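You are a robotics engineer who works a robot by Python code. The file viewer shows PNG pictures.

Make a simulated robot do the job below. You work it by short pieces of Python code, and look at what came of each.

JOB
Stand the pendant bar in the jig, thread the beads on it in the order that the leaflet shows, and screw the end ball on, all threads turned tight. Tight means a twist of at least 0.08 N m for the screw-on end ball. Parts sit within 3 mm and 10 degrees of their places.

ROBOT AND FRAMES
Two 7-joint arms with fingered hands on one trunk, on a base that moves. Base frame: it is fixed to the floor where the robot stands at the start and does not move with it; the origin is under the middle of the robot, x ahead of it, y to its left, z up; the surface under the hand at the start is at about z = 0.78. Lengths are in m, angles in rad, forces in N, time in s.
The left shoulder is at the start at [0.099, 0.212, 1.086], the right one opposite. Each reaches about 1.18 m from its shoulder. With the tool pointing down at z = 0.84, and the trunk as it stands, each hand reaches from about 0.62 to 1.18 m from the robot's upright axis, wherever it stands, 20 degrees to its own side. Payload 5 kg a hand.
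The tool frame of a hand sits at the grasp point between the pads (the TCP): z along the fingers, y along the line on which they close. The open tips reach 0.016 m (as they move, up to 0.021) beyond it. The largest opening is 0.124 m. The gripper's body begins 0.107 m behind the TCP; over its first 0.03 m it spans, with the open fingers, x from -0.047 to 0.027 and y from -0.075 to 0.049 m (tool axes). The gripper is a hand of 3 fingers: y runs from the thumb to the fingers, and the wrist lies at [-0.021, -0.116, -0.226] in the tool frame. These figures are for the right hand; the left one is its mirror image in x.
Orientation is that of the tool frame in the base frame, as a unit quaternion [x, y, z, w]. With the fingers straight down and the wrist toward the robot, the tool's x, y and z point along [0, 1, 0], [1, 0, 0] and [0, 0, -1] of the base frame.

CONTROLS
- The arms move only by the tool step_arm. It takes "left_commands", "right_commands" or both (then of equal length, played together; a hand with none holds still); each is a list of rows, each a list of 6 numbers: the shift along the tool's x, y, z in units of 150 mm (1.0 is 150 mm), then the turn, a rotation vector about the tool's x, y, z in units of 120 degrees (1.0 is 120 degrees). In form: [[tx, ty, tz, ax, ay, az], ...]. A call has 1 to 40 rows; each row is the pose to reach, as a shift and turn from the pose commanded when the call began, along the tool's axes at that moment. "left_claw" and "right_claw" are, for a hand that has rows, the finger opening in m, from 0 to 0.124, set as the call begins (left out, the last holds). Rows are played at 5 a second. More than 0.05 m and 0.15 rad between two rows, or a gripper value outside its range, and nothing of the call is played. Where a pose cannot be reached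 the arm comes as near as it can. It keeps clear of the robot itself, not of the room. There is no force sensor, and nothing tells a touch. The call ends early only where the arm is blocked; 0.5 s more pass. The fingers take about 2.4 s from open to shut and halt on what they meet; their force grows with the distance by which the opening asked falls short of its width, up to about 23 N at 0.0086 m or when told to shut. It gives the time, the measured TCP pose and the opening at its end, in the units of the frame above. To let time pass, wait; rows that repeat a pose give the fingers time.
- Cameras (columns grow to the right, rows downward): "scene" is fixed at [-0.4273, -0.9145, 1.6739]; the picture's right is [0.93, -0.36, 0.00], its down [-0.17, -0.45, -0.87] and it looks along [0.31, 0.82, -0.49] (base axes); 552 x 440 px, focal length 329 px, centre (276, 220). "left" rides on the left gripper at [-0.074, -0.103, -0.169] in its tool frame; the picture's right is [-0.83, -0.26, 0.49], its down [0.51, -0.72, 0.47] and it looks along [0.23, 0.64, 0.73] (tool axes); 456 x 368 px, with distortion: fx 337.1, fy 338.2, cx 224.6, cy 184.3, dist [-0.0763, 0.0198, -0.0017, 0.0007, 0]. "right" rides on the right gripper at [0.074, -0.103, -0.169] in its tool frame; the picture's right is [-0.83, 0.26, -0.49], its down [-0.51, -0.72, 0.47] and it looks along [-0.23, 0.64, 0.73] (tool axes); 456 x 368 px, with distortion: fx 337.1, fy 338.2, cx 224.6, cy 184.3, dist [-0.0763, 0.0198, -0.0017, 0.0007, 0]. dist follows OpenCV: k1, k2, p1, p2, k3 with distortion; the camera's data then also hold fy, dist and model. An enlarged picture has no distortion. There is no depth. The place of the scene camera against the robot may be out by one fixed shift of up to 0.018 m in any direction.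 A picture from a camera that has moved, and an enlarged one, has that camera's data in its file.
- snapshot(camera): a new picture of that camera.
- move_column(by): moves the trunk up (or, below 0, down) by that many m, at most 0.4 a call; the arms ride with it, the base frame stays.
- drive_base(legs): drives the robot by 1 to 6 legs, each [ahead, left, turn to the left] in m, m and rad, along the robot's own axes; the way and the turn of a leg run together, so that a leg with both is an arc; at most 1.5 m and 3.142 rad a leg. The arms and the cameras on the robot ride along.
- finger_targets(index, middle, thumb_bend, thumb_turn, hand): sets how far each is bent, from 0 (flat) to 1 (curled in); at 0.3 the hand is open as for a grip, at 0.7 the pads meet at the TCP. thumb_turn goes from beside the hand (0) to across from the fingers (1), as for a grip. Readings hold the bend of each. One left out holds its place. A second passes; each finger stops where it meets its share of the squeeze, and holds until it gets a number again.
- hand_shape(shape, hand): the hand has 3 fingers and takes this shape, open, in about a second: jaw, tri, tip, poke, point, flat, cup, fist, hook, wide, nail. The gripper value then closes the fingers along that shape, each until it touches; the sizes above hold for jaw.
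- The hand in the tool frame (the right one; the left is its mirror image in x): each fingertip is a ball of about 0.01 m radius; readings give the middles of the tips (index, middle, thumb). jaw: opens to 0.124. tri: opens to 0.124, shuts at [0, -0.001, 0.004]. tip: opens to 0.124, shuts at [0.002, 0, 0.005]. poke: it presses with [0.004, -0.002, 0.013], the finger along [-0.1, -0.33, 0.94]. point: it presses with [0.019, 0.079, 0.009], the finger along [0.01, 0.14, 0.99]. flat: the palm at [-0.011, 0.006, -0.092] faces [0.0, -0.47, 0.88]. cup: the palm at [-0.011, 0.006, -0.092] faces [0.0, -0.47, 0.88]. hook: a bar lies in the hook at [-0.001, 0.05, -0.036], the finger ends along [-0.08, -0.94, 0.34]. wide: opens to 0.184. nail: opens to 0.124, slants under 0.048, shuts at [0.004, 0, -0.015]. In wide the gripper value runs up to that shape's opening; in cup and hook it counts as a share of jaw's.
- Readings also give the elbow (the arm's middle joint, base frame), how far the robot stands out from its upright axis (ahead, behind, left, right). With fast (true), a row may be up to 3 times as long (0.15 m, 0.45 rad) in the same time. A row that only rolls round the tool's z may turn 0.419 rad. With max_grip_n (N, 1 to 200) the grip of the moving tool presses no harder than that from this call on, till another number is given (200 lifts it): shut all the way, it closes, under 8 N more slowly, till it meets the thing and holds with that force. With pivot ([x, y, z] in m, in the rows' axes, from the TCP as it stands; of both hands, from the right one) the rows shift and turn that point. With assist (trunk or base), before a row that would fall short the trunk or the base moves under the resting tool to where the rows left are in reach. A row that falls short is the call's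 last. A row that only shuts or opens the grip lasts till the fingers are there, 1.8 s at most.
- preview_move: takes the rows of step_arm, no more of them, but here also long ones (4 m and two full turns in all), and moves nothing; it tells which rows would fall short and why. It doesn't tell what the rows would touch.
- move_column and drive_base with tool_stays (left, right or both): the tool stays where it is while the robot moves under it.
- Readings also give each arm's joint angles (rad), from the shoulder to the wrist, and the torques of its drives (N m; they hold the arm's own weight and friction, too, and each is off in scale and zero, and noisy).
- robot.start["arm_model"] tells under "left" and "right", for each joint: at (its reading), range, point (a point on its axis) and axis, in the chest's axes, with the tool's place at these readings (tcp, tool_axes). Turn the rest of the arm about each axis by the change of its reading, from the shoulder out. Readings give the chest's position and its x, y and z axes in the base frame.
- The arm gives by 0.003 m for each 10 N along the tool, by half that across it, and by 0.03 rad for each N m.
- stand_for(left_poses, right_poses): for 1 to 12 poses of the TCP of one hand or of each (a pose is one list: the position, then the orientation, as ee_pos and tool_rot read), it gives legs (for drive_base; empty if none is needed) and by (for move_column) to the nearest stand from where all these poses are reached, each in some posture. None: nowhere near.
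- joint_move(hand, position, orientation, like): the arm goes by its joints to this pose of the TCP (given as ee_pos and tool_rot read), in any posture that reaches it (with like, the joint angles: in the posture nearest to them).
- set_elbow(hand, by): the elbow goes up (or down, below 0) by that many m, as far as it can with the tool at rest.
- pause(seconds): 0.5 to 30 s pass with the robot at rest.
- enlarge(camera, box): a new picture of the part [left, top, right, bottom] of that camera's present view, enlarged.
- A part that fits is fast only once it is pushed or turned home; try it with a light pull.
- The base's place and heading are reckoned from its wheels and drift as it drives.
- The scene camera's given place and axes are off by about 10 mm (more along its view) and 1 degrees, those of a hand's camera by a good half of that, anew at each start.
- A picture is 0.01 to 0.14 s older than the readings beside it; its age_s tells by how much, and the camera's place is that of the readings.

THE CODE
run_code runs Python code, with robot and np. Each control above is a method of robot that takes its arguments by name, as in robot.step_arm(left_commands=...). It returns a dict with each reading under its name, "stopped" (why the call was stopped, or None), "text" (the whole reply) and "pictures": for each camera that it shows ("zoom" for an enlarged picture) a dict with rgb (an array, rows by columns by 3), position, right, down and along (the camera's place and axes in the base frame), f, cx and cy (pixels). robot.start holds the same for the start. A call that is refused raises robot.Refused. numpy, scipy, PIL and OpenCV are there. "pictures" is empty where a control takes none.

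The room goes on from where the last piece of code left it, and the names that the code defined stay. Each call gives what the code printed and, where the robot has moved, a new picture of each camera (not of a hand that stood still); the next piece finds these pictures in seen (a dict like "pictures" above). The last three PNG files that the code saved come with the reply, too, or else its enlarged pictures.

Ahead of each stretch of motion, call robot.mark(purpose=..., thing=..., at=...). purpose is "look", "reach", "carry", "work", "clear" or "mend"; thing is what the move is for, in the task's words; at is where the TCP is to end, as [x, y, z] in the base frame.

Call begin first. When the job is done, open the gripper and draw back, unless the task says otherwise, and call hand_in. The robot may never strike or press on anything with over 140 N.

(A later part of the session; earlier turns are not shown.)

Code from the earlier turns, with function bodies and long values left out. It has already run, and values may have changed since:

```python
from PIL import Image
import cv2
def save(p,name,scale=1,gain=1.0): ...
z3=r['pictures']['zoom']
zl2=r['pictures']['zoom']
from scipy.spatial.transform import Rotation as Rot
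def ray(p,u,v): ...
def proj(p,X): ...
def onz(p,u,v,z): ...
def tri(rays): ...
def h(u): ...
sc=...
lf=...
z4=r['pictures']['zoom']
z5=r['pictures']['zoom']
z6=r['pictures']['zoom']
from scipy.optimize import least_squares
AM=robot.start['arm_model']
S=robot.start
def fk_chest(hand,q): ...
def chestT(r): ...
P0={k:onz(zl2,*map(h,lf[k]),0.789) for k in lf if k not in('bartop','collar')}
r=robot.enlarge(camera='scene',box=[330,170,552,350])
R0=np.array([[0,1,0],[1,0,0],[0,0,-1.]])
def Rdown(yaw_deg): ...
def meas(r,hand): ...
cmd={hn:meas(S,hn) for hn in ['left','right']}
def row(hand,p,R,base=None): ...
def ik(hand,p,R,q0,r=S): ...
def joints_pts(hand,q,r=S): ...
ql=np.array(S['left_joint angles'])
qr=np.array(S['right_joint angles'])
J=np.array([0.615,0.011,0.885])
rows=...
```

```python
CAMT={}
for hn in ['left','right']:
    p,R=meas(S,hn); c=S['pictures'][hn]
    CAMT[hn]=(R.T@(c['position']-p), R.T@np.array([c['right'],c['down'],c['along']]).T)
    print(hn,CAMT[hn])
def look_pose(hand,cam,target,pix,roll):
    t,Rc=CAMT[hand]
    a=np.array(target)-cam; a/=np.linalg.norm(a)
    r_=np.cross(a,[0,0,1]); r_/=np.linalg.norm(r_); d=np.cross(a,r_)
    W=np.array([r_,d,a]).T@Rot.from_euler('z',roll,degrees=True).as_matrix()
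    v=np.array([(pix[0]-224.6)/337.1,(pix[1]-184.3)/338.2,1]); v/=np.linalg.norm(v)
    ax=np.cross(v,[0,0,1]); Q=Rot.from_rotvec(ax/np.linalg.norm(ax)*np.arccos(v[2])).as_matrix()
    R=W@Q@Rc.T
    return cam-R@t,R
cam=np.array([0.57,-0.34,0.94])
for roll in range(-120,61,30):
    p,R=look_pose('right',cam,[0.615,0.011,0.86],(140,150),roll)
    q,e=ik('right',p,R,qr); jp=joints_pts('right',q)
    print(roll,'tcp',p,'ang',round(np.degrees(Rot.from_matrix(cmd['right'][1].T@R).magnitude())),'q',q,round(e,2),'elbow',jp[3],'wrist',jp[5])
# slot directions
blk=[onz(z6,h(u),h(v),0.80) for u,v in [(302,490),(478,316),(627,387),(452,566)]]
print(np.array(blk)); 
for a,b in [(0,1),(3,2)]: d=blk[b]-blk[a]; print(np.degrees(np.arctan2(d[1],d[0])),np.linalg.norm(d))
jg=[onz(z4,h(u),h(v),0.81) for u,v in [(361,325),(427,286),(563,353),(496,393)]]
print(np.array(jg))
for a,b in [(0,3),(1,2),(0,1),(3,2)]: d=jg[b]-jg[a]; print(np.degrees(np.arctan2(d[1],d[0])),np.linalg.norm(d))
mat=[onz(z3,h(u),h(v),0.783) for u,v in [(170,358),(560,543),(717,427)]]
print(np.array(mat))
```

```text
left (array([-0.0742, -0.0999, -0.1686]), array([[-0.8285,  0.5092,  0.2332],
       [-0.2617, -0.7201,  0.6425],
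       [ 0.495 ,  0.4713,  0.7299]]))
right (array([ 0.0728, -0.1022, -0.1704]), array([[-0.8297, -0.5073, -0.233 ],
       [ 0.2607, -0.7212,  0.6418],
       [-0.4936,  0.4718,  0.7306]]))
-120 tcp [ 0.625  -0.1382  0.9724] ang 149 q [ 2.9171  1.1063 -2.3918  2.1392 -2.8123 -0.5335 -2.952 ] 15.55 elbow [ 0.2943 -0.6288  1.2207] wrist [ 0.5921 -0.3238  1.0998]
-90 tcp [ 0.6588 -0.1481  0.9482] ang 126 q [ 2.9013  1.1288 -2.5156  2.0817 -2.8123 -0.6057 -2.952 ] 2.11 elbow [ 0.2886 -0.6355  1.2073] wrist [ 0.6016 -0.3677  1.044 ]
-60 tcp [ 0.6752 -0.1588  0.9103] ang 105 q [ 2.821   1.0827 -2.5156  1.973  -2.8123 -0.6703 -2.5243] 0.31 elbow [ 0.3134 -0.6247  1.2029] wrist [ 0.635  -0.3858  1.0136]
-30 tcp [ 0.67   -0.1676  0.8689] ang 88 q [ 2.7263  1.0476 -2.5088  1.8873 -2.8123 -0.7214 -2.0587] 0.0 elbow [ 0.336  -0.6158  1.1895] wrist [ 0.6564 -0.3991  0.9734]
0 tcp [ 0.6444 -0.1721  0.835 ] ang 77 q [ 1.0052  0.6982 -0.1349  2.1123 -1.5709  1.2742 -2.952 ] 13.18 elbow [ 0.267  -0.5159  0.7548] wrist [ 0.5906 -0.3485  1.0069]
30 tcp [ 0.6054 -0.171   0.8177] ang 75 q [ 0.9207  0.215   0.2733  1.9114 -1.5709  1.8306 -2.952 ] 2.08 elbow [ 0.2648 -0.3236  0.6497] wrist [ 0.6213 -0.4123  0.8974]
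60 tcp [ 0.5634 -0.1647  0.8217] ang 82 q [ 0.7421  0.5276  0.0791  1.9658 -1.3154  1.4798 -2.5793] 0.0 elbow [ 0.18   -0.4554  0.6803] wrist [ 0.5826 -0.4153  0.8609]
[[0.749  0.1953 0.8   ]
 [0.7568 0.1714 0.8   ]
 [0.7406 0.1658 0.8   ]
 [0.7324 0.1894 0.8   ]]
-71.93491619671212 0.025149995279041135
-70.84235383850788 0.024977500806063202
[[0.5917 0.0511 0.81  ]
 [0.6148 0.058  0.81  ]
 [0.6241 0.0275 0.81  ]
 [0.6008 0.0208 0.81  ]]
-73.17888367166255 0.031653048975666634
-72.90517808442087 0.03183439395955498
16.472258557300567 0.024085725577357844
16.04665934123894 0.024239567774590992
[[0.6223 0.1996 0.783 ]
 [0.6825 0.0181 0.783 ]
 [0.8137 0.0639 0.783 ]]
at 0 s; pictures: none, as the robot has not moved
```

```python
CAMT['left']=(np.array([-0.074,-0.103,-0.169]),CAMT['left'][1]); CAMT['right']=(np.array([0.074,-0.103,-0.169]),CAMT['right'][1])
def virt(hand,p,R):
    t,Rc=CAMT[hand]; W=R@Rc
    return dict(position=p+R@t,right=W[:,0],down=W[:,1],along=W[:,2],f=337.1,fy=338.2,cx=224.6,cy=184.3,dist=np.array([-0.0763,0.0198,-0.0017,0.0007,0]))
def ikpath(hand,p,R,q,n=12,start=None):
    p0,Ra=start or cmd[hand]; rv=Rot.from_matrix(Ra.T@R).as_rotvec()
    for i in range(1,n+1):
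        q,e=ik(hand,p0+(p-p0)*i/n,Ra@Rot.from_rotvec(rv*i/n).as_matrix(),q)
    return q,e
for cam in [np.array([0.57,-0.33,0.97]),np.array([0.63,-0.34,0.97]),np.array([0.52,-0.32,0.97])]:
  for roll in (-20,0,20,40):
    p,R=look_pose('right',cam,[0.615,0.011,0.86],(130,110),roll)
    q,e=ikpath('right',p,R,qr); jp=joints_pts('right',q)
    print(cam,roll,'tcp',p,'ang',round(np.degrees(Rot.from_matrix(cmd['right'][1].T@R).magnitude())),'q',q.round(2),round(e,2),'elbow',jp[3].round(2),'wrist',jp[5].round(2))
p,R=look_pose('right',np.array([0.57,-0.33,0.97]),[0.615,0.011,0.86],(130,110),0)
r=robot.preview_move(right_commands=[row('right',p,R)]); print({k:v for k,v in r.items() if k!='pictures'})
```

```text
[ 0.57 -0.33  0.97] -20 tcp [ 0.6735 -0.1846  0.8569] ang 76 q [ 2.71  1.02 -2.52  1.89 -2.81 -0.59 -1.88] 4.05 elbow [ 0.35 -0.61  1.19] wrist [ 0.66 -0.39  0.97]
[ 0.57 -0.33  0.97] 0 tcp [ 0.6473 -0.1888  0.8331] ang 69 q [ 1.14  0.92 -0.37  2.11 -1.57  1.16 -2.95] 10.91 elbow [ 0.27 -0.58  0.84] wrist [ 0.6  -0.34  1.02]
[ 0.57 -0.33  0.97] 20 tcp [ 0.6145 -0.189   0.819 ] ang 66 q [ 0.97  0.46  0.08  1.96 -1.57  1.72 -2.95] 4.25 elbow [ 0.28 -0.43  0.7 ] wrist [ 0.63 -0.4   0.97]
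[ 0.57 -0.33  0.97] 40 tcp [ 0.5791 -0.1852  0.8164] ang 69 q [ 0.96  0.98 -0.35  1.94 -1.12  1.19 -2.95] 0.0 elbow [ 0.22 -0.6   0.83] wrist [ 0.62 -0.42  0.92]
[ 0.63 -0.34  0.97] -20 tcp [ 0.7067 -0.1782  0.8578] ang 85 q [ 2.67  0.88 -2.52  1.68 -2.81 -0.85 -1.89] 3.6 elbow [ 0.4  -0.57  1.21] wrist [ 0.73 -0.39  0.97]
[ 0.63 -0.34  0.97] 0 tcp [ 0.6816 -0.1868  0.834 ] ang 77 q [ 1.19  0.61 -0.18  1.97 -1.57  1.58 -2.95] 15.21 elbow [ 0.34 -0.48  0.77] wrist [ 0.65 -0.34  1.05]
[ 0.63 -0.34  0.97] 20 tcp [ 0.6494 -0.1926  0.8199] ang 74 q [ 1.11  0.34  0.1   1.82 -1.57  1.95 -2.95] 7.54 elbow [ 0.34 -0.38  0.7 ] wrist [ 0.69 -0.39  0.98]
[ 0.63 -0.34  0.97] 40 tcp [ 0.6139 -0.1949  0.8173] ang 74 q [ 1.04  0.59 -0.1   1.74 -1.32  1.71 -2.95] 0.0 elbow [ 0.29 -0.48  0.73] wrist [ 0.69 -0.42  0.92]
[ 0.52 -0.32  0.97] -20 tcp [ 0.6438 -0.1915  0.8569] ang 68 q [ 2.81  1.19 -2.52  2.25 -1.76  0.03 -2.95] 7.66 elbow [ 0.28 -0.65  1.17] wrist [ 0.54 -0.34  0.99]
[ 0.52 -0.32  0.97] 0 tcp [ 0.6173 -0.1917  0.8331] ang 62 q [ 1.05  1.08 -0.41  2.2  -1.57  0.92 -2.95] 7.28 elbow [ 0.23 -0.63  0.88] wrist [ 0.55 -0.35  1.  ]
[ 0.52 -0.32  0.97] 20 tcp [ 0.5848 -0.1871  0.8191] ang 61 q [ 0.83  0.55  0.1   2.08 -1.57  1.54 -2.95] 1.58 elbow [ 0.21 -0.46  0.69] wrist [ 0.57 -0.4   0.95]
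[ 0.52 -0.32  0.97] 40 tcp [ 0.5504 -0.1781  0.8164] ang 65 q [ 0.87  1.17 -0.4   2.09 -1.07  0.88 -2.91] 0.0 elbow [ 0.18 -0.65  0.9 ] wrist [ 0.55 -0.41  0.92]
{'stopped': None, 'text': 'right hand would fall short: row 1 (row 1: joint 7 at its end (1 is at the shoulder); short by 0.077 m and 0.384 rad; another posture of the arm reaches the last pose; with assist the robot looks for a place from which the rows are in reach)\nright fingertips at the last pose, as now bent (base frame): [[0.678, -0.13, 0.859], [0.698, -0.138, 0.847], [0.608, -0.244, 0.807]]', 'right hand would fall short': 'row 1 (row 1: joint 7 at its end (1 is at the shoulder); short by 0.077 m and 0.384 rad; another posture of the arm reaches the last pose; with assist the robot looks for a place from which the rows are in reach)', 'right fingertips at the last pose, as now bent (base frame)': [[0.678, -0.13, 0.859], [0.698, -0.138, 0.847], [0.608, -0.244, 0.807]]}
at 0 s; pictures: scene
```

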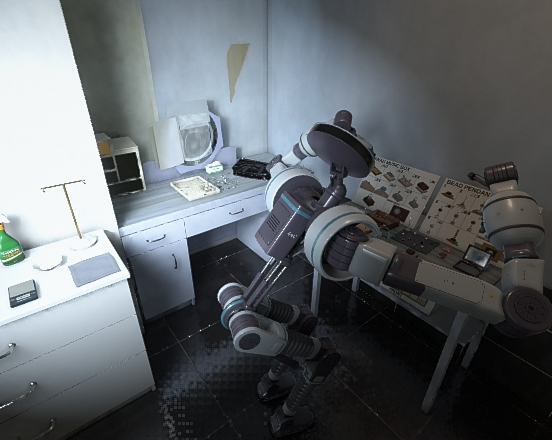

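```python
pr=S['pictures']['right']; pl=S['pictures']['left']
print('table right edge',onz(pr,178,207,0.78),onz(pr,160,367,0.78),'case',onz(pr,35,290,0.79),onz(pr,122,303,0.79),onz(pr,130,243,0.79),'pin',onz(pr,129,328,0.785))
print('table left edge',onz(pl,150,330,0.78),onz(pl,215,280,0.78))
r=robot.enlarge(camera='scene',box=[330,170,552,350]); zz=r['pictures']['zoom']
print('table near',onz(zz,h(745),h(565),0.78),onz(zz,h(855),h(520),0.78),'legs',onz(zz,h(665),h(690),0.7),onz(zz,h(145),h(525),0.7))
lo,hi=np.array(AM['right']['range']).T; C=chestT(S)
tips=np.array([[0.009,0.071,0.004],[-0.016,0.072,0.005],[0,-0.072,0.002],[0,0,0.005]])
def evalq(q):
    T=C@fk_chest('right',q); p,R=T[:3,3],T[:3,:3]; v=virt('right',p,R)
    d=v['position']-J; dist=np.linalg.norm(d); az=np.degrees(np.arctan2(d[1],d[0])); el=np.degrees(np.arcsin(d[2]/dist))
    tp=p+tips@R.T
    return p,R,v,dist,az,el,tp,joints_pts('right',q)
def pos(x): return np.maximum(x,0)
res=[]
rng=np.random.default_rng(0)
for elmax in (12,20,28):
  best=None
  for trial in range(8):
    def f(q):
        p,R,v,dist,az,el,tp,jp=evalq(q)
        uv=proj(v,np.array([J+[0,0,0.02],J-[0,0,0.08]]))
        return np.r_[(q-qr)*0.3,pos(dist-0.37)*100,pos(abs(az+100)-15)*0.5,pos(el-elmax)*0.5,pos(uv[:,0]-200)*0.1,pos(40-uv[:,0])*0.1,pos(30-uv[:,1])*0.1,pos(uv[:,1]-330)*0.1,
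                     pos(0.85-tp[:,2])*200,pos(0.16-np.linalg.norm(tp[:,:2]-J[:2],axis=1))*200,pos(0.93-jp[3:,2])*100,pos(0.9-v['position'][2])*100]
    s=least_squares(f,np.clip(qr+rng.normal(size=7)*0.4*(trial>0),lo+0.21,hi-0.21),bounds=(lo+0.2,hi-0.2))
    if best is None or s.cost<best.cost: best=s
  p,R,v,dist,az,el,tp,jp=evalq(best.x); res.append((p,R,best.x))
  print(elmax,round(best.cost,2),best.x.round(2),p,'cam',v['position'],round(dist,3),round(az),round(el),proj(v,J),'elbow',jp[3],'wrist',jp[5],'ang',round(np.degrees(Rot.from_matrix(cmd['right'][1].T@R).magnitude())))
  print(robot.preview_move(right_commands=[row('right',p,R)])['text'])
```

```text
table right edge [ 0.9294 -0.2479  0.78  ] [ 0.7119 -0.3088  0.78  ] case [ 0.7296 -0.1365  0.79  ] [ 0.7589 -0.2316  0.79  ] [ 0.8339 -0.2066  0.79  ] pin [ 0.7371 -0.2531  0.785 ]
table left edge [0.6743 0.6831 0.78  ] [0.7016 0.5354 0.78  ]
table near [ 0.7271 -0.232   0.78  ] [ 0.8679 -0.2224  0.78  ] legs [ 0.633  -0.2636  0.7   ] [0.3491 0.0756 0.7   ]
12 0.16 [ 1.38  1.34 -0.96  2.03 -0.51  1.24 -1.68] [ 0.5128 -0.1923  0.917 ] cam [ 0.6466 -0.3495  0.9621] 0.37 -85 12 [ 53.6696 133.5027] elbow [ 0.2069 -0.6714  0.9997] wrist [ 0.5786 -0.4363  0.9457] ang 121
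every row is in reach
right fingertips at the last pose, as now bent (base frame): [[0.517, -0.162, 0.853], [0.493, -0.17, 0.85], [0.515, -0.217, 0.985]]
20 0.13 [ 1.39  1.32 -0.92  2.25 -1.83  0.28 -2.68] [ 0.6531 -0.1576  0.8898] cam [ 0.4926 -0.2512  0.9905] 0.308 -115 20 [ 39.7535 183.7497] elbow [ 0.2144 -0.6689  0.9961] wrist [ 0.5287 -0.3568  0.9877] ang 53
every row is in reach
right fingertips at the last pose, as now bent (base frame): [[0.703, -0.124, 0.928], [0.719, -0.14, 0.918], [0.599, -0.184, 0.85]]
28 0.06 [ 1.47  1.16 -0.79  2.24 -1.9   0.95 -2.76] [ 0.6518 -0.1745  0.8675] cam [ 0.5093 -0.2156  1.018 ] 0.283 -115 28 [51.637  56.0819] elbow [ 0.2737 -0.6412  0.9619] wrist [ 0.5523 -0.3104  1.0582] ang 40
every row is in reach
right fingertips at the last pose, as now bent (base frame): [[0.702, -0.127, 0.88], [0.719, -0.145, 0.877], [0.596, -0.217, 0.85]]
at 0 s; pictures: scene, 018_zoom.png
```

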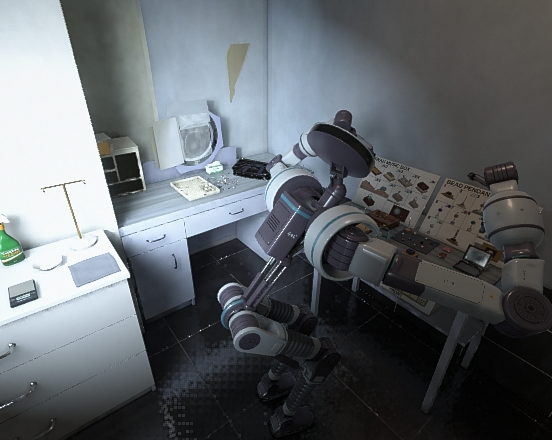

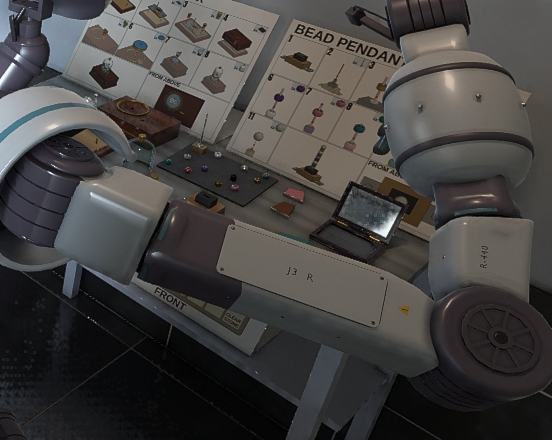

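```python
def f(q):
    p,R,v,dist,az,el,tp,jp=evalq(q)
    uv=proj(v,np.array([J+[0,0,0.02],J-[0,0,0.08]]))
    return np.r_[(q-qr)*0.3,pos(dist-0.34)*100,pos(abs(az+110)-5)*0.5,pos(el-18)*0.5,pos(uv[:,0]-200)*0.1,pos(60-uv[:,0])*0.1,pos(30-uv[:,1])*0.1,pos(uv[:,1]-330)*0.1,
                 pos(0.85-tp[:,2])*200,pos(0.16-np.linalg.norm(tp[:,:2]-J[:2],axis=1))*200,pos(0.93-jp[3:,2])*100,pos(0.9-v['position'][2])*100]
s=least_squares(f,res[1][2],bounds=(lo+0.2,hi-0.2))
pO,RO,v,dist,az,el,tp,jp=evalq(s.x); print(s.x,pO,v['position'],dist,az,el,proj(v,np.array([J,[0.7456,0.18,0.87],[0.8,0.054,0.79],[0.655,0.164,0.79]])),tp,jp[3])
from scipy.interpolate import PchipInterpolator
def plan(hand,wps,n=None,vmax=0.035,wmax=0.11,smooth=0.0):
    p0,Ra=cmd[hand]
    P=np.array([p0]+[w[0] for w in wps],float)
    RV=np.array([np.zeros(3)]+[Rot.from_matrix(Ra.T@w[1]).as_rotvec() for w in wps])
    seg=np.maximum(np.linalg.norm(np.diff(P,axis=0),axis=1)/vmax,np.linalg.norm(np.diff(RV,axis=0),axis=1)/wmax)+1e-3
    t=np.r_[0,np.cumsum(seg)]; T=t[-1]
    if n is None: n=max(2,int(np.ceil(T*1.45))+1)
    u=np.arange(1,n+1)/n; s_=(3*u**2-2*u**3)*T
    if len(wps)==1:
        X=np.c_[P,RV]; Y=X[0]+np.outer(s_/T,X[1]-X[0])
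    else:
        Y=PchipInterpolator(t,np.c_[P,RV])(s_)
    return [(y[:3],Ra@Rot.from_rotvec(y[3:]).as_matrix()) for y in Y]
LOG=[]
def show(r,hand='left'):
    p,R=meas(r,hand)
    print('t',r['clock'],'stopped',r['stopped'],hand,'pos',p,'err mm',((p-cmd[hand][0])*1000).round(1),'rot err deg',np.degrees(Rot.from_matrix(R@cmd[hand][1].T).as_rotvec()).round(2),'gap',r[hand+'_finger_gap'],'elbow',r[hand+'_elbow'])
    print('   q',r[hand+'_joint angles'],'tips',r[hand+'_fingertips'])
    for k in r:
        if 'short' in k or 'block' in k: print(k,r[k])
def play(left=None,right=None,**kw):
    global last
    a={}
    if left: a['left_commands']=[row('left',*w) for w in left]
    if right: a['right_commands']=[row('right',*w) for w in right]
    r=robot.step_arm(**a,**kw)
    if left: cmd['left']=(np.array(left[-1][0]),left[-1][1])
    if right: cmd['right']=(np.array(right[-1][0]),right[-1][1])
    last=r; LOG.append(r)
    if left: show(r,'left')
    if right: show(r,'right')
    return r
PSI=-25
pL=np.array([0.742,0.178,0.935])
Lp=plan('left',[(pL,Rdown(PSI))],n=15); Rp=plan('right',[(pO,RO)],n=15)
pv=robot.preview_move(left_commands=[row('left',*w) for w in Lp],right_commands=[row('right',*w) for w in Rp]); print(pv['text'])
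if 'every row is in reach' in pv['text']:
    robot.mark(purpose='reach',thing='pendant bar',at=[0.745,0.18,0.872])
    r=robot.hand_shape(shape='tip',hand='left'); print(r['text'])
    r=play(Lp,Rp,left_claw=0.04); print(r['text'])
```

```text
[ 1.4562  1.3874 -1.1332  2.259  -1.7702  0.0487 -2.3779] [ 0.6266 -0.1527  0.8797] [ 0.4846 -0.2679  0.9854] 0.323845726430886 -115.06328699843996 18.066509121067124 [[ 68.7725 236.6157]
 [ 86.3974 191.7494]
 [187.8852 226.4344]
 [ 60.5703 274.6658]] [[ 0.6878 -0.1346  0.9123]
 [ 0.699  -0.147   0.8937]
 [ 0.5616 -0.1611  0.85  ]
 [ 0.6272 -0.1485  0.8769]] [ 0.1967 -0.6765  1.016 ]
every row is in reach
left fingertips at the last pose, as now bent (base frame): [[0.804, 0.139, 0.93], [0.814, 0.162, 0.93], [0.678, 0.208, 0.932]]
right fingertips at the last pose, as now bent (base frame): [[0.688, -0.136, 0.913], [0.699, -0.148, 0.894], [0.562, -0.163, 0.85]]
clock: 0.9
left_ee_pos: [0.5504, 0.3825, 1.0929]
left_tool_rot: [0.707, 0.707, -0.001, 0.0]
left_finger_gap: 0.1187
left_shape: tip
left_bend: [0.32, 0.9, 0.3, 0.97]
left_fingertips: [[-0.0013, 0.0668, 0.0039], [0.0129, -0.0043, -0.0513], [0.0004, -0.0717, 0.0018]]
left_joint angles: [1.538, 1.281, -0.159, 2.279, 1.426, -1.836, 0.75]
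left_joint torques: [20.15, 16.04, 11.71, -2.09, -0.76, 1.16, 0.17]
left_elbow: [0.2356, 0.6674, 1.0265]
right_ee_pos: [0.7377, -0.2404, 1.0477]
right_tool_rot: [0.707, 0.707, 0.0, 0.0]
right_finger_gap: 0.1236
right_shape: jaw
right_bend: [0.3, 0.3, 0.3, 0.97]
right_fingertips: [[0.0091, 0.0708, 0.0043], [-0.0157, 0.0715, 0.0053], [-0.0004, -0.0713, 0.0024]]
right_joint angles: [1.939, 0.892, -0.796, 2.0, -2.053, 1.772, -2.299]
right_joint torques: [34.73, 0.4, 13.11, -0.1, -1.25, -0.37, -0.14]
right_elbow: [0.4156, -0.5697, 1.0266]
trunk travel left (down, up): [-0.275, 0.288]
robot x, y, heading: [-0.002, 0.0005, 0.002]
stands out: [0.834, 0.297, 0.762, 0.663]
chest position: [0.0826, -0.0003, 1.0975]
chest axes: [[0.8074, 0.0, -0.59], [0.0, 1.0, 0.0], [0.59, 0.0, 0.8074]]
t 4.4 stopped None left pos [0.7426 0.1773 0.9329] err mm [ 0.6 -0.7 -2.1] rot err deg [ 0.04  0.16 -0.07] gap 0.0401 elbow [0.4138, 0.5352, 0.9144]
   q [1.628, 0.777, -0.644, 2.009, 1.058, -1.6, 0.442] tips [[-0.0015, 0.0291, 0.0056], [0.0138, -0.0056, -0.0576], [0.0005, -0.0304, 0.0037]]
t 4.4 stopped None right pos [ 0.627  -0.1534  0.8799] err mm [ 0.4 -0.7  0.2] rot err deg [ 0.18 -0.05 -0.31] gap 0.1237 elbow [0.1768, -0.6633, 0.9517]
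   q [0.953, 1.286, -0.553, 2.26, -1.662, 0.208, -2.55] tips [[0.0091, 0.0708, 0.0043], [-0.0157, 0.0715, 0.0053], [-0.0004, -0.0713, 0.0024]]
clock: 4.4
left_ee_pos: [0.7426, 0.1773, 0.9329]
left_tool_rot: [0.844, 0.537, -0.001, -0.001]
left_finger_gap: 0.0401
left_shape: tip
left_bend: [0.56, 0.93, 0.57, 1.0]
left_fingertips: [[-0.0015, 0.0291, 0.0056], [0.0138, -0.0056, -0.0576], [0.0005, -0.0304, 0.0037]]
left_joint angles: [1.628, 0.777, -0.644, 2.009, 1.058, -1.6, 0.442]
left_joint torques: [36.04, 7.87, 15.08, 5.64, -0.55, 1.4, 0.45]
left_elbow: [0.4138, 0.5352, 0.9144]
right_ee_pos: [0.627, -0.1534, 0.8799]
right_tool_rot: [0.501, 0.721, 0.427, -0.217]
right_finger_gap: 0.1237
right_shape: jaw
right_bend: [0.3, 0.3, 0.3, 0.97]
right_fingertips: [[0.0091, 0.0708, 0.0043], [-0.0157, 0.0715, 0.0053], [-0.0004, -0.0713, 0.0024]]
right_joint angles: [0.953, 1.286, -0.553, 2.26, -1.662, 0.208, -2.55]
right_joint torques: [18.87, 19.49, 13.82, 5.69, -0.27, -1.38, -0.2]
right_elbow: [0.1768, -0.6633, 0.9517]
left joints allow a turn about the tool's z of: [3.491, -2.443]
right joints allow a turn about the tool's z of: [0.0, 0.0]
trunk travel left (down, up): [-0.275, 0.288]
robot x, y, heading: [-0.002, 0.0005, 0.002]
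stands out: [0.803, 0.297, 0.628, 0.757]
chest position: [0.0832, 0.0004, 1.097]
chest axes: [[0.8068, 0.0, -0.5908], [0.0, 1.0, -0.0001], [0.5908, 0.0001, 0.8068]]
at 4 s; pictures: scene, right, left
```

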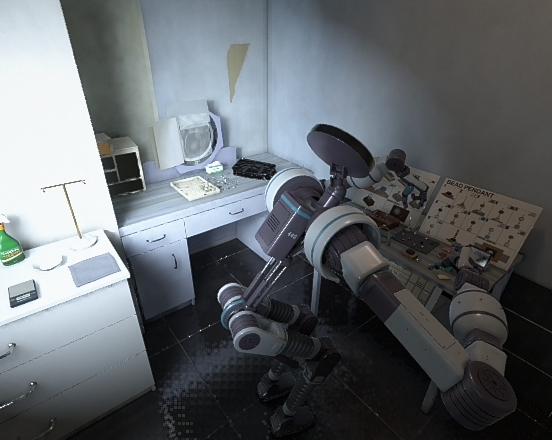

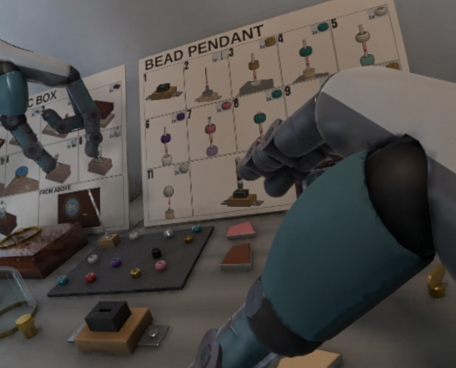

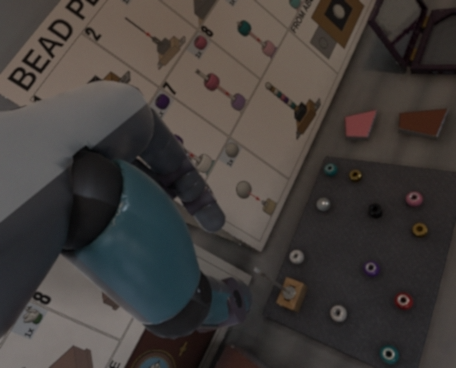

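```python
def zoom(cam,box):
    return robot.enlarge(camera=cam,box=[int(round(b)) for b in box])['pictures']['zoom']
def camchk(r,hn):
    p,R=meas(r,hn); c=r['pictures'][hn]
    print(hn,R.T@(c['position']-p))
camchk(last,'left'); camchk(last,'right')
L1=last['pictures']['left']; R1=last['pictures']['right']; r1=last
zL1=zoom('left',[245,150,456,368]); save(zL1,'a.png',2.5,1.8)
zR1=zoom('right',[30,180,260,368]); save(zR1,'b.png',2.5,1.8)
zS1=zoom('scene',[330,130,470,270]); save(zS1,'c.png',2,1.8)
for z in (zL1,zR1): print({kk:(vv if kk!='rgb' else vv.shape) for kk,vv in z.items()})
```

```text
Traceback (most recent call last):
  File "code10", line 7, in <module>
    camchk(last,'left'); camchk(last,'right')
    ~~~~~~^^^^^^^^^^^^^
  File "code10", line 5, in camchk
    p,R=meas(r,hn); c=r['pictures'][hn]
                      ~~~~~~~~~~~~~^^^^
KeyError: 'left'
at 4 s; pictures: none, as the robot has not moved
```

```python
print(last['pictures'].keys(), seen.keys())
def camchk(r,hn,c):
    p,R=meas(r,hn)
    print(hn,R.T@(c['position']-p), np.degrees(Rot.from_matrix((R@CAMT[hn][1]).T@np.array([c['right'],c['down'],c['along']]).T).as_rotvec()))
L1=seen['left']; R1=seen['right']; r1=last
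camchk(last,'left',L1); camchk(last,'right',R1)
zL1=zoom('left',[245,150,456,368]); save(zL1,'a.png',2.5,1.8)
zR1=zoom('right',[30,180,260,368]); save(zR1,'b.png',2.5,1.8)
zS1=zoom('scene',[330,130,470,270]); save(zS1,'c.png',2,1.8)
for z in (L1,zL1,R1,zR1): print({kk:(vv if kk!='rgb' else vv.shape) for kk,vv in z.items()})
```

```text
dict_keys([]) dict_keys(['scene', 'right', 'left'])
left [-0.0724 -0.1015 -0.1699] [-0.1385  0.0262 -0.2388]
right [ 0.0744 -0.1021 -0.1694] [-0.106  -0.2162 -0.0628]
{'position': array([0.6205, 0.1546, 1.1031]), 'right': array([-0.5878, -0.6424, -0.4915]), 'down': array([-0.442 ,  0.7641, -0.4699]), 'along': array([ 0.6775, -0.059 , -0.7332]), 'f': 337.1, 'cx': 224.6, 'cy': 184.3, 'fy': 338.2, 'dist': array([-0.0763,  0.0198, -0.0017,  0.0007,  0.    ]), 'model': 'radial', 'age_s': 0.047, 'rgb': (368, 456, 3)}
{'position': array([0.6205, 0.1546, 1.1031]), 'right': array([-0.5878, -0.6424, -0.4915]), 'down': array([-0.442 ,  0.7641, -0.4699]), 'along': array([ 0.6775, -0.059 , -0.7332]), 'f': 549.3, 'cx': 57.0, 'cy': 56.9, 'age_s': 0.047, 'rgb': (373, 456, 3)}
{'position': array([ 0.4848, -0.2682,  0.986 ]), 'right': array([ 0.5183, -0.8197, -0.2436]), 'down': array([-0.3962,  0.0223, -0.9179]), 'along': array([ 0.7578,  0.5723, -0.3132]), 'f': 337.1, 'cx': 224.6, 'cy': 184.3, 'fy': 338.2, 'dist': array([-0.0763,  0.0198, -0.0017,  0.0007,  0.    ]), 'model': 'radial', 'age_s': 0.039, 'rgb': (368, 456, 3)}
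{'position': array([ 0.4848, -0.2682,  0.986 ]), 'right': array([ 0.5183, -0.8197, -0.2436]), 'down': array([-0.3962,  0.0223, -0.9179]), 'along': array([ 0.7578,  0.5723, -0.3132]), 'f': 638.3, 'cx': 386.9, 'cy': 8.1, 'age_s': 0.039, 'rgb': (373, 456, 3)}
at 4 s; pictures: a.png, b.png, c.png
```

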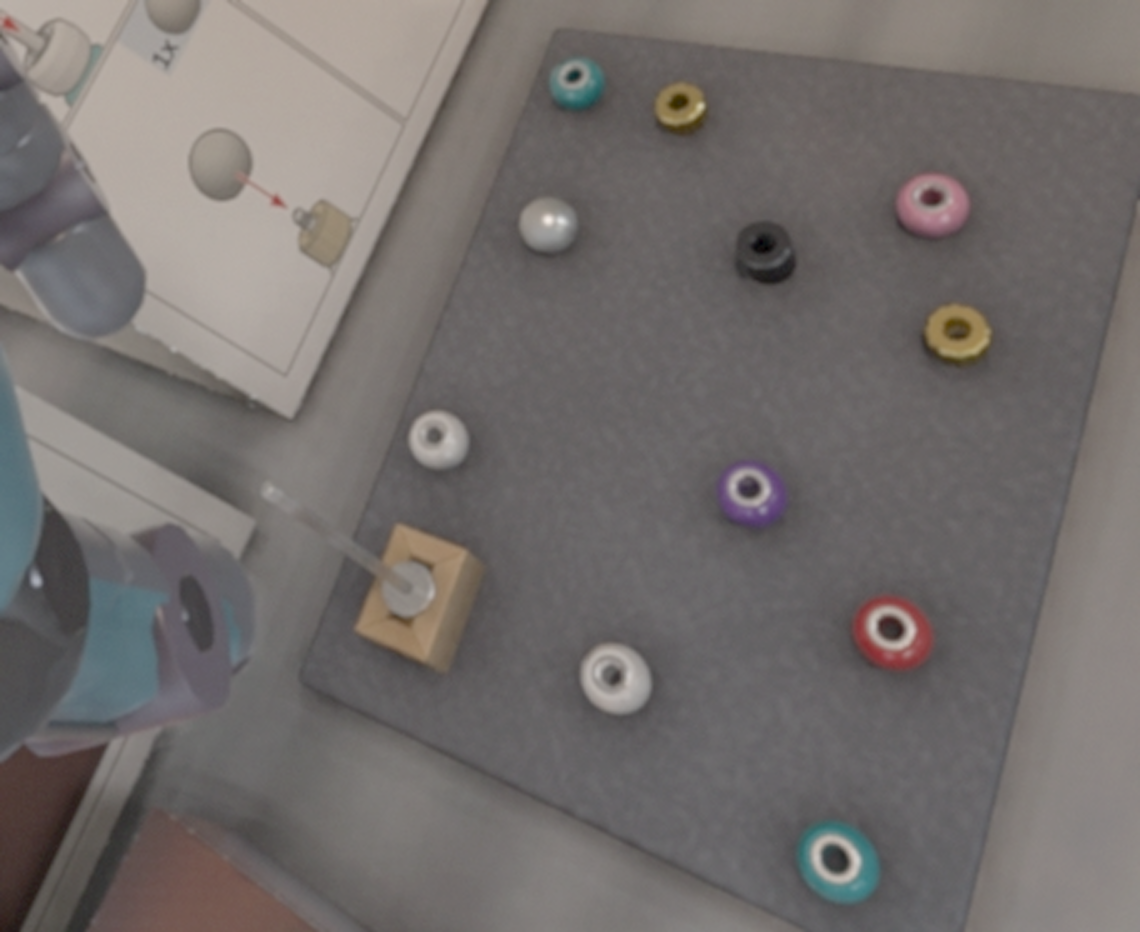

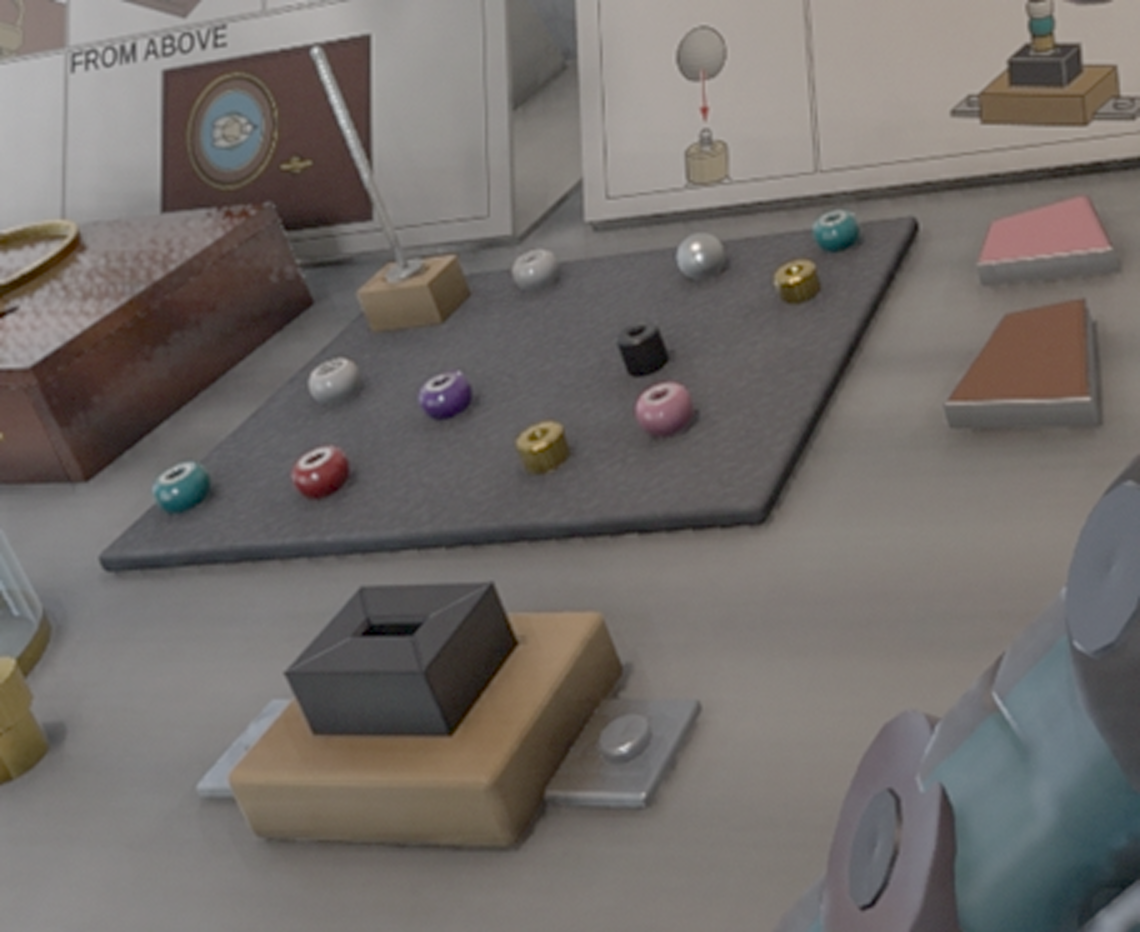

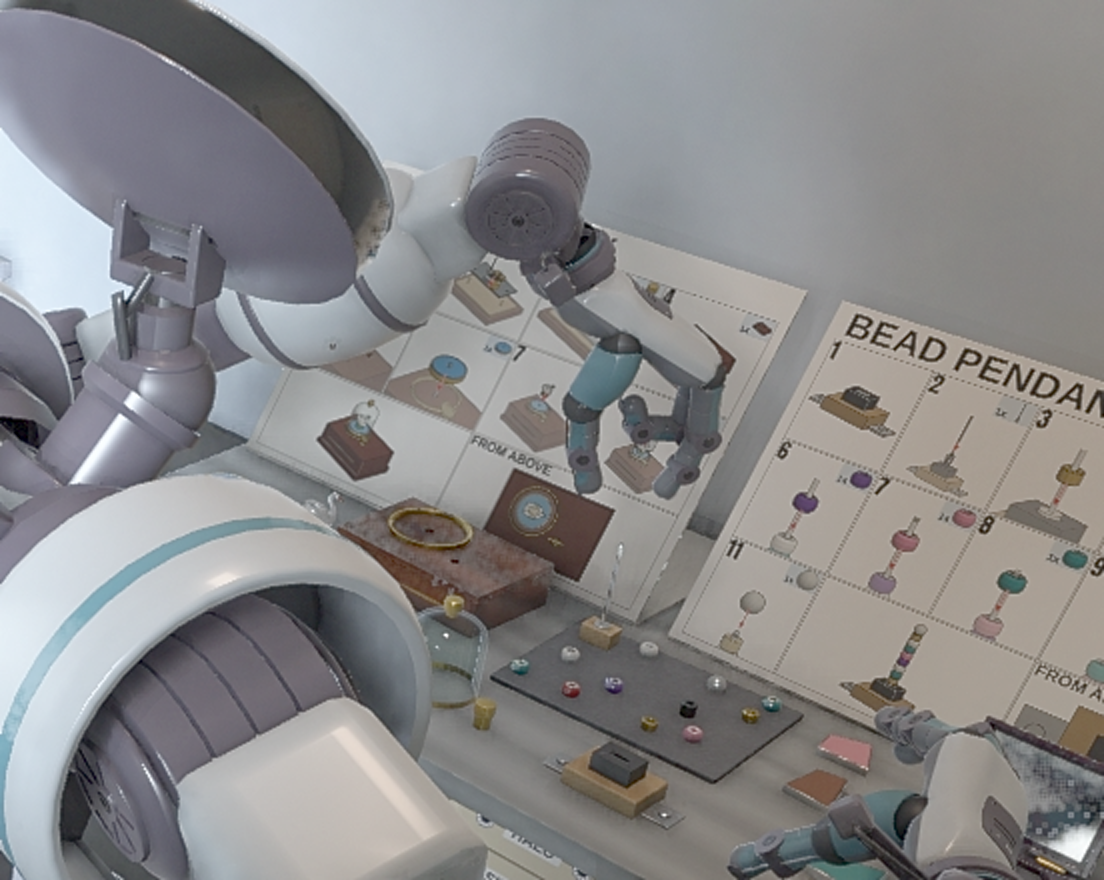

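```python
def norm_xy(p,u,v):
    o,d=ray(p,u,v); c=np.array([d@p['right'],d@p['down'],d@p['along']]); return c[:2]/c[2]
def xy2pix(p,xy):
    X=p['position']+p['right']*xy[0]+p['down']*xy[1]+p['along']; return proj(p,X)
def un(u,s): return (u+0.5)/s-0.5
def zoom_at(cam,base,xy,half=30):
    # box in undistorted pixel terms is unknown, so centre on the raw pixel
    u,v=xy2pix(base,xy); H,W=base['rgb'].shape[:2]
    hw=half*W/H
    u=np.clip(u,hw,W-hw); v=np.clip(v,half,H-half)
    return zoom(cam,[u-hw,v-half,u+hw,v+half])
def gam(im,g=1.8): return (255*(im.astype(np.float32)/255)**(1/g)).astype(np.uint8)
def crop(z,xy,rad,out=300,g=1.8):
    u,v=xy2pix(z,xy); s=out/(2*rad)
    M=np.array([[s,0,out/2-s*u],[0,s,out/2-s*v]])
    return cv2.warpAffine(gam(z['rgb'],g),M,(out,out),flags=cv2.INTER_CUBIC),s
def ticks(im,step=50):
    n=im.shape[0]; m=im.shape[1]
    for a in range(0,max(n,m),step):
        for b in range(0,max(n,m),step):
            if a<m and b<n: cv2.drawMarker(im,(a,b),(0,255,0) if (a==m//2 and b==n//2) else (255,255,0),cv2.MARKER_CROSS,9 if (a==m//2 and b==n//2) else 3,1)
    return im
def montage(ims,name,cols=4):
    hh=max(i.shape[0] for i in ims); ww=max(i.shape[1] for i in ims)
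    rows=(len(ims)+cols-1)//cols; M=np.zeros((rows*hh,cols*ww,3),np.uint8)
    for i,im in enumerate(ims): M[(i//cols)*hh:(i//cols)*hh+im.shape[0],(i%cols)*ww:(i%cols)*ww+im.shape[1]]=im
    Image.fromarray(M).save(name)
rl={'teal_l':(839,862),'white_l':(616,679),'white_b':(439,439),'purple':(752,494),'ball':(549,225),'teal_r':(577,83),'bartop':(268,490),'collar':(408,589),'red':(893,633),'gold_f':(957,335),'black':(766,252),'pink':(933,204),'gold_r':(680,108)}
rr={'teal_l':(182,487),'white_l':(334,380),'white_b':(535,270),'purple':(445,395),'ball':(701,256),'teal_r':(836,230),'bartop':(316,49),'collar':(404,269),'red':(321,472),'gold_f':(542,447),'black':(642,348),'pink':(664,408),'gold_r':(797,281)}
ZZ={}; XY={}
for vn,cam,base,z,pts in [('L1','left',L1,zL1,rl),('R1','right',R1,zR1,rr)]:
    for k,(u,v) in pts.items():
        XY[vn,k]=norm_xy(z,un(u,2.5),un(v,2.5)); ZZ[vn,k]=zoom_at(cam,base,XY[vn,k])
print(ZZ['L1','pink']['f'],ZZ['R1','pink']['f'])
# fingertips
for vn,cam,base in [('L1','left',L1),('R1','right',R1)]:
    p,R=meas(r1,'left')
    for k,i in (('index',0),('thumb',2)):
        X=p+R@np.array(r1['left_fingertips'][i]); XY[vn,k]=norm_xy(base,*proj(base,X)); ZZ[vn,k]=zoom_at(cam,base,XY[vn,k])
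for vn,nm in (('L1','a.png'),('R1','b.png')):
    ims=[]
    for (a,k) in XY:
        if a==vn:
            im,s=crop(ZZ[a,k],XY[a,k],150 if k in('index','thumb') else 75); ticks(im); cv2.putText(im,k,(5,15),0,0.5,(255,255,255),1); ims.append(im)
    montage(ims,nm)
```

```text
1938.3 2033.3
at 4 s; pictures: a.png, b.png
```

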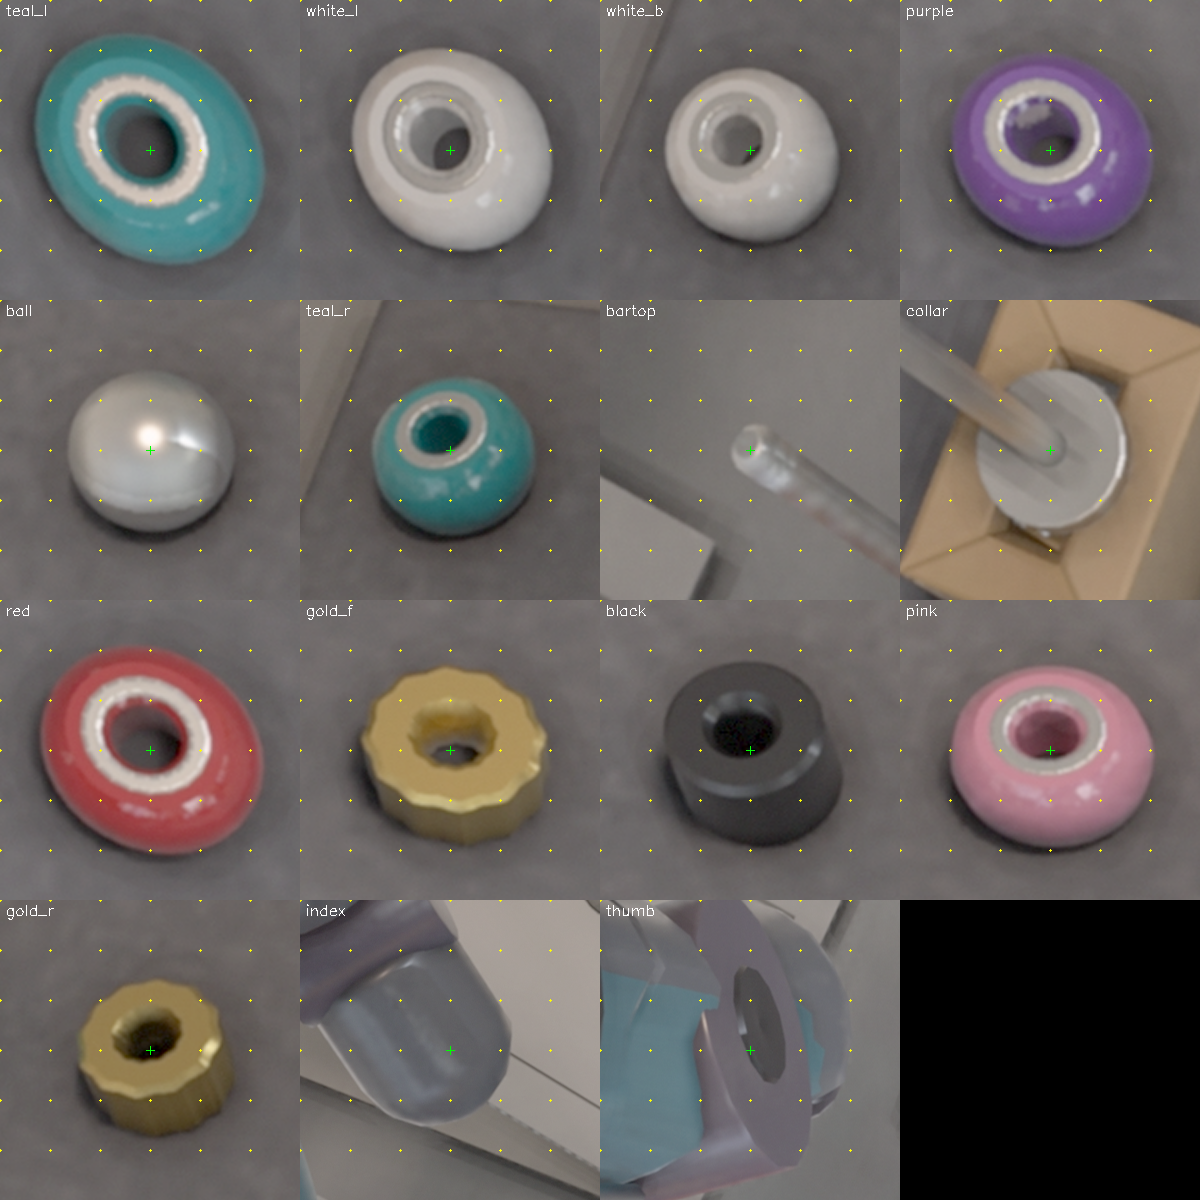

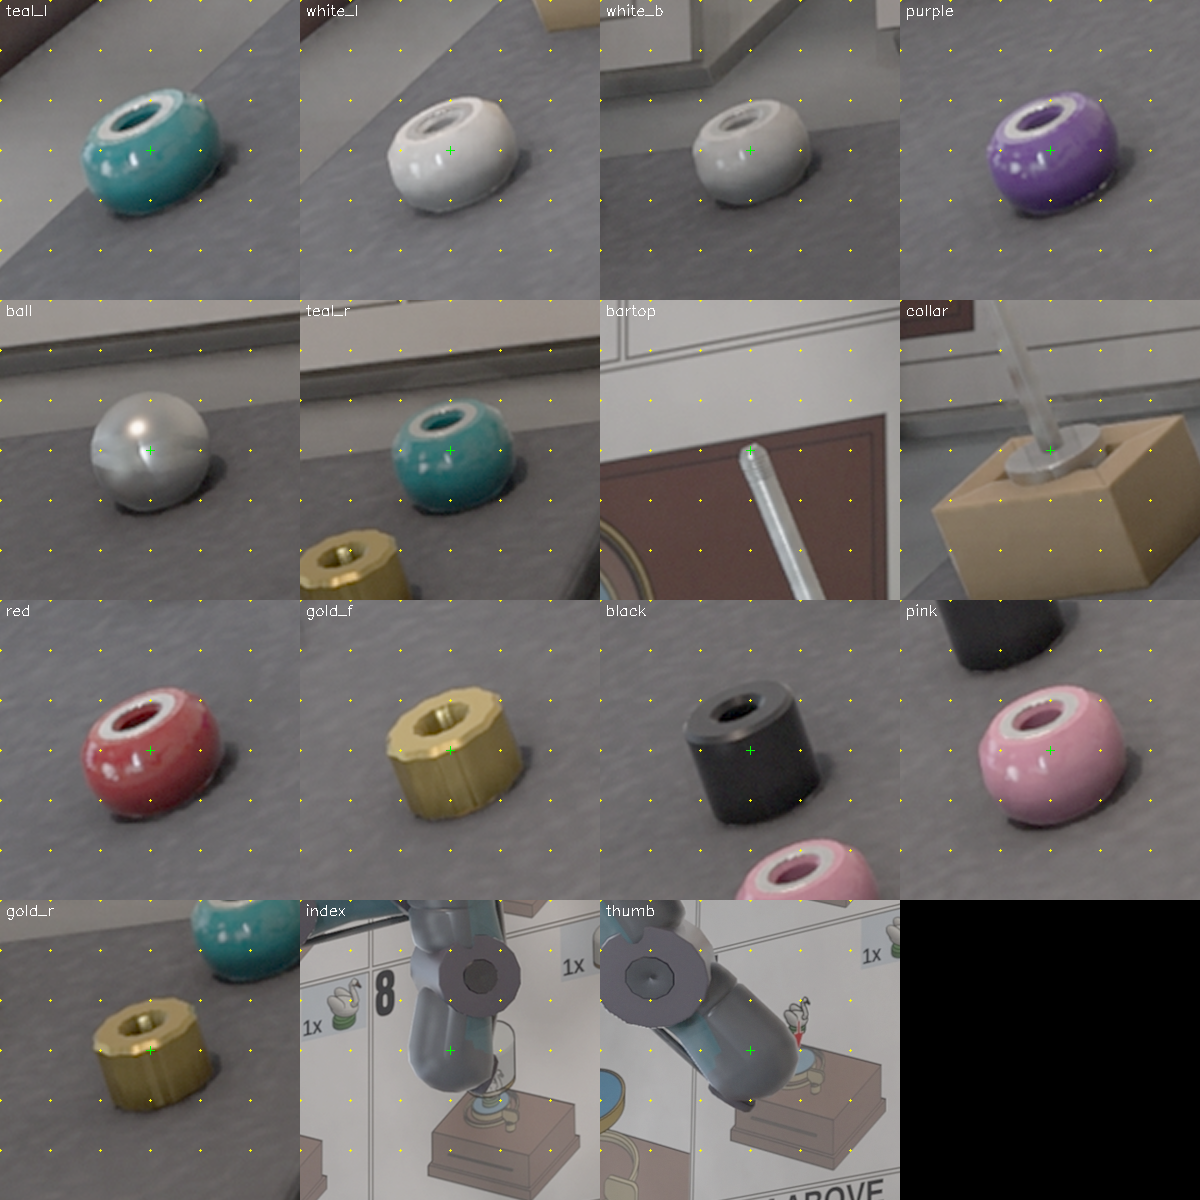

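```python
refL={'teal_l':(150,149.5),'white_l':(152,149.5),'white_b':(151.5,155),'purple':(153,150),'ball':(151,151.5),'teal_r':(154,156),'bartop':(153,148),'collar':(150,147),'red':(151.5,150.5),'gold_f':(155,154.5),'black':(153.5,153.5),'pink':(152,157),'gold_r':(156.5,157.5),'index':(132,148)}
refR={'teal_l':(151.5,151.5),'white_l':(153.5,154),'white_b':(152.5,152.5),'purple':(152.5,153),'ball':(150.5,151),'teal_r':(154,156),'bartop':(154,158),'collar':(152,147),'red':(151,152.5),'gold_f':(154.5,153.5),'black':(152,152),'pink':(152.5,155),'gold_r':(153.5,153.5),'index':(151,149),'thumb':(151,152)}
OBS=[]  # (view, key, xy, sigma)
VIEWS={'L0':('left',S['pictures']['left'],S),'L1':('left',L1,r1),'R1':('right',R1,r1),'S':('scene',S['pictures']['scene'],S)}
for vn,ref in (('L1',refL),('R1',refR)):
    for k,(u,v) in ref.items():
        s=1.0 if k in('index','thumb') else 2.0
        OBS.append((vn,k,XY[vn,k]+np.array([u-150,v-150])/s/ZZ[vn,k]['f'],0.002 if s==1 else 0.0006))
for k in lf: OBS.append(('L0',k,norm_xy(zl2,*map(h,lf[k])),0.0015))
for k in sc: OBS.append(('S',k,norm_xy(z3,*map(h,sc[k])),0.0005))
def camRt(c): return np.array([c['right'],c['down'],c['along']]).T,np.array(c['position'])
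keys=[k for k in rl]
def ba():
    vs=list(VIEWS); nv=len(vs)
    X0=[]
    for k in keys:
        rays=[]
        for vn,kk,xy,sg in OBS:
            if kk==k and vn!='S':
                W,t=camRt(VIEWS[vn][1]); d=W@np.r_[xy,1]; rays.append((t,d/np.linalg.norm(d)))
        X0.append(tri(rays)[0])
    def unpack(x): return dict(zip(['left','right','scene'],x[:18].reshape(3,6))),dict(zip(vs,x[18:18+6*nv].reshape(nv,6))),dict(zip(keys,x[18+6*nv:-7].reshape(-1,3))),x[-7:-1],x[-1]
    def pose(vn,m,e):
        W,t=camRt(VIEWS[vn][1]); mm=m[VIEWS[vn][0]]+e[vn]
        return W@Rot.from_rotvec(mm[3:]).as_matrix(),t+W@mm[:3]
    def f(x):
        m,e,X,dt,zb=unpack(x); out=[]
        PS={vn:pose(vn,m,e) for vn in vs}
        # left tool frame at r1 from the left camera's given pose
        W,t=camRt(L1); W=W@Rot.from_rotvec(e['L1'][3:]).as_matrix(); t=t+W@e['L1'][:3]
        Rt=W@CAMT['left'][1].T; pt=t-Rt@CAMT['left'][0]
        for vn,k,xy,sg in OBS:
            P=X[k] if k in X else pt+Rt@np.array(r1['left_fingertips'][0 if k=='index' else 2])
            W,t=PS[vn]; c=W.T@(P-t); out+=list((c[:2]/c[2]-xy)/sg)
        for cn in m: out+=list(m[cn]/(np.array([.02]*3+[.015]*3) if cn=='scene' else np.array([.003]*3+[.007]*3)))
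        for vn in vs: out+=list(e[vn]/np.array([.0007]*3+[.002]*3))
        for k in ['teal_l','white_l','white_b','purple','teal_r','red','pink']: out.append((X[k][2]-zb)/0.0002)
        out+=list((X['bartop'][:2]-X['collar'][:2])/0.002); out+=list(dt)
        return np.array(out)
    s=least_squares(f,np.r_[np.zeros(18+6*nv),np.ravel(X0),np.zeros(6),0.79])
    m,e,X,dt,zb=unpack(s.x)
    return m,e,X,{vn:pose(vn,m,e) for vn in vs},s
m,e,X,PS,s=ba()
print(s.cost,len(s.fun)); 
for k in m: print(k,(m[k][:3]*1000).round(1),np.degrees(m[k][3:]).round(2))
for k in e: print(k,(e[k][:3]*1000).round(1),np.degrees(e[k][3:]).round(2))
for k in X: print(k,X[k])
print(np.abs(s.fun[:2*len(OBS)]).reshape(-1,2).max(1).round(1))
zS2=zoom('scene',[200,130,400,300]); save(zS2,'a.png',2,1.8)
zJ=zoom_at('right',R1,norm_xy(zR1,un(400,2.5),un(660,2.5))); save(zJ,'b.png',2.5,1.8)
zJs=zoom('scene',[395,235,450,280]); save(zJs,'c.png',2,1.8)
```

```text
16.43569055445754 157
left [-0.3  2.3 -7.8] [ 0.7   0.16 -0.37]
right [-0.3  2.6  5.7] [ 0.52 -0.11  0.19]
scene [  5.9  14.9 -10.5] [-0.16  0.67 -0.26]
L0 [ 0.   0.2 -0.2] [-0.03  0.02 -0.01]
L1 [ 0.  -0.3 -0.1] [ 0.11 -0.   -0.02]
R1 [-0.   0.1  0.3] [ 0.04 -0.01  0.02]
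S [ 0.  0. -0.] [-0.    0.01 -0.  ]
teal_l [0.655  0.1562 0.7892]
white_l [0.7055 0.1571 0.7891]
white_b [0.7712 0.1408 0.789 ]
purple [0.707  0.1075 0.7892]
ball [0.7848 0.08   0.7899]
teal_r [0.805  0.0423 0.789 ]
bartop [0.7491 0.1725 0.8755]
collar [0.7486 0.1723 0.801 ]
red [0.6706 0.1146 0.7892]
gold_f [0.6945 0.054  0.7888]
black [0.7368 0.0587 0.7903]
pink [0.7148 0.0301 0.7892]
gold_r [0.7772 0.0357 0.7886]
[0.2 0.3 0.3 0.2 0.1 0.4 0.5 0.2 0.3 0.  0.2 0.2 0.4 0.5 0.2 0.2 0.7 0.5 0.4 0.6 0.8 0.1 0.5 0.  0.1 0.5 0.4 0.9 0.8 0.6 0.6 0.4 0.2 0.5 0.1 0.4 0.8
 0.3 0.4 0.2 0.3 0.4 0.1 0.2 0.2 0.1 0.1 0.6 0.4 0.2]
at 4 s; pictures: a.png, b.png, c.png
```

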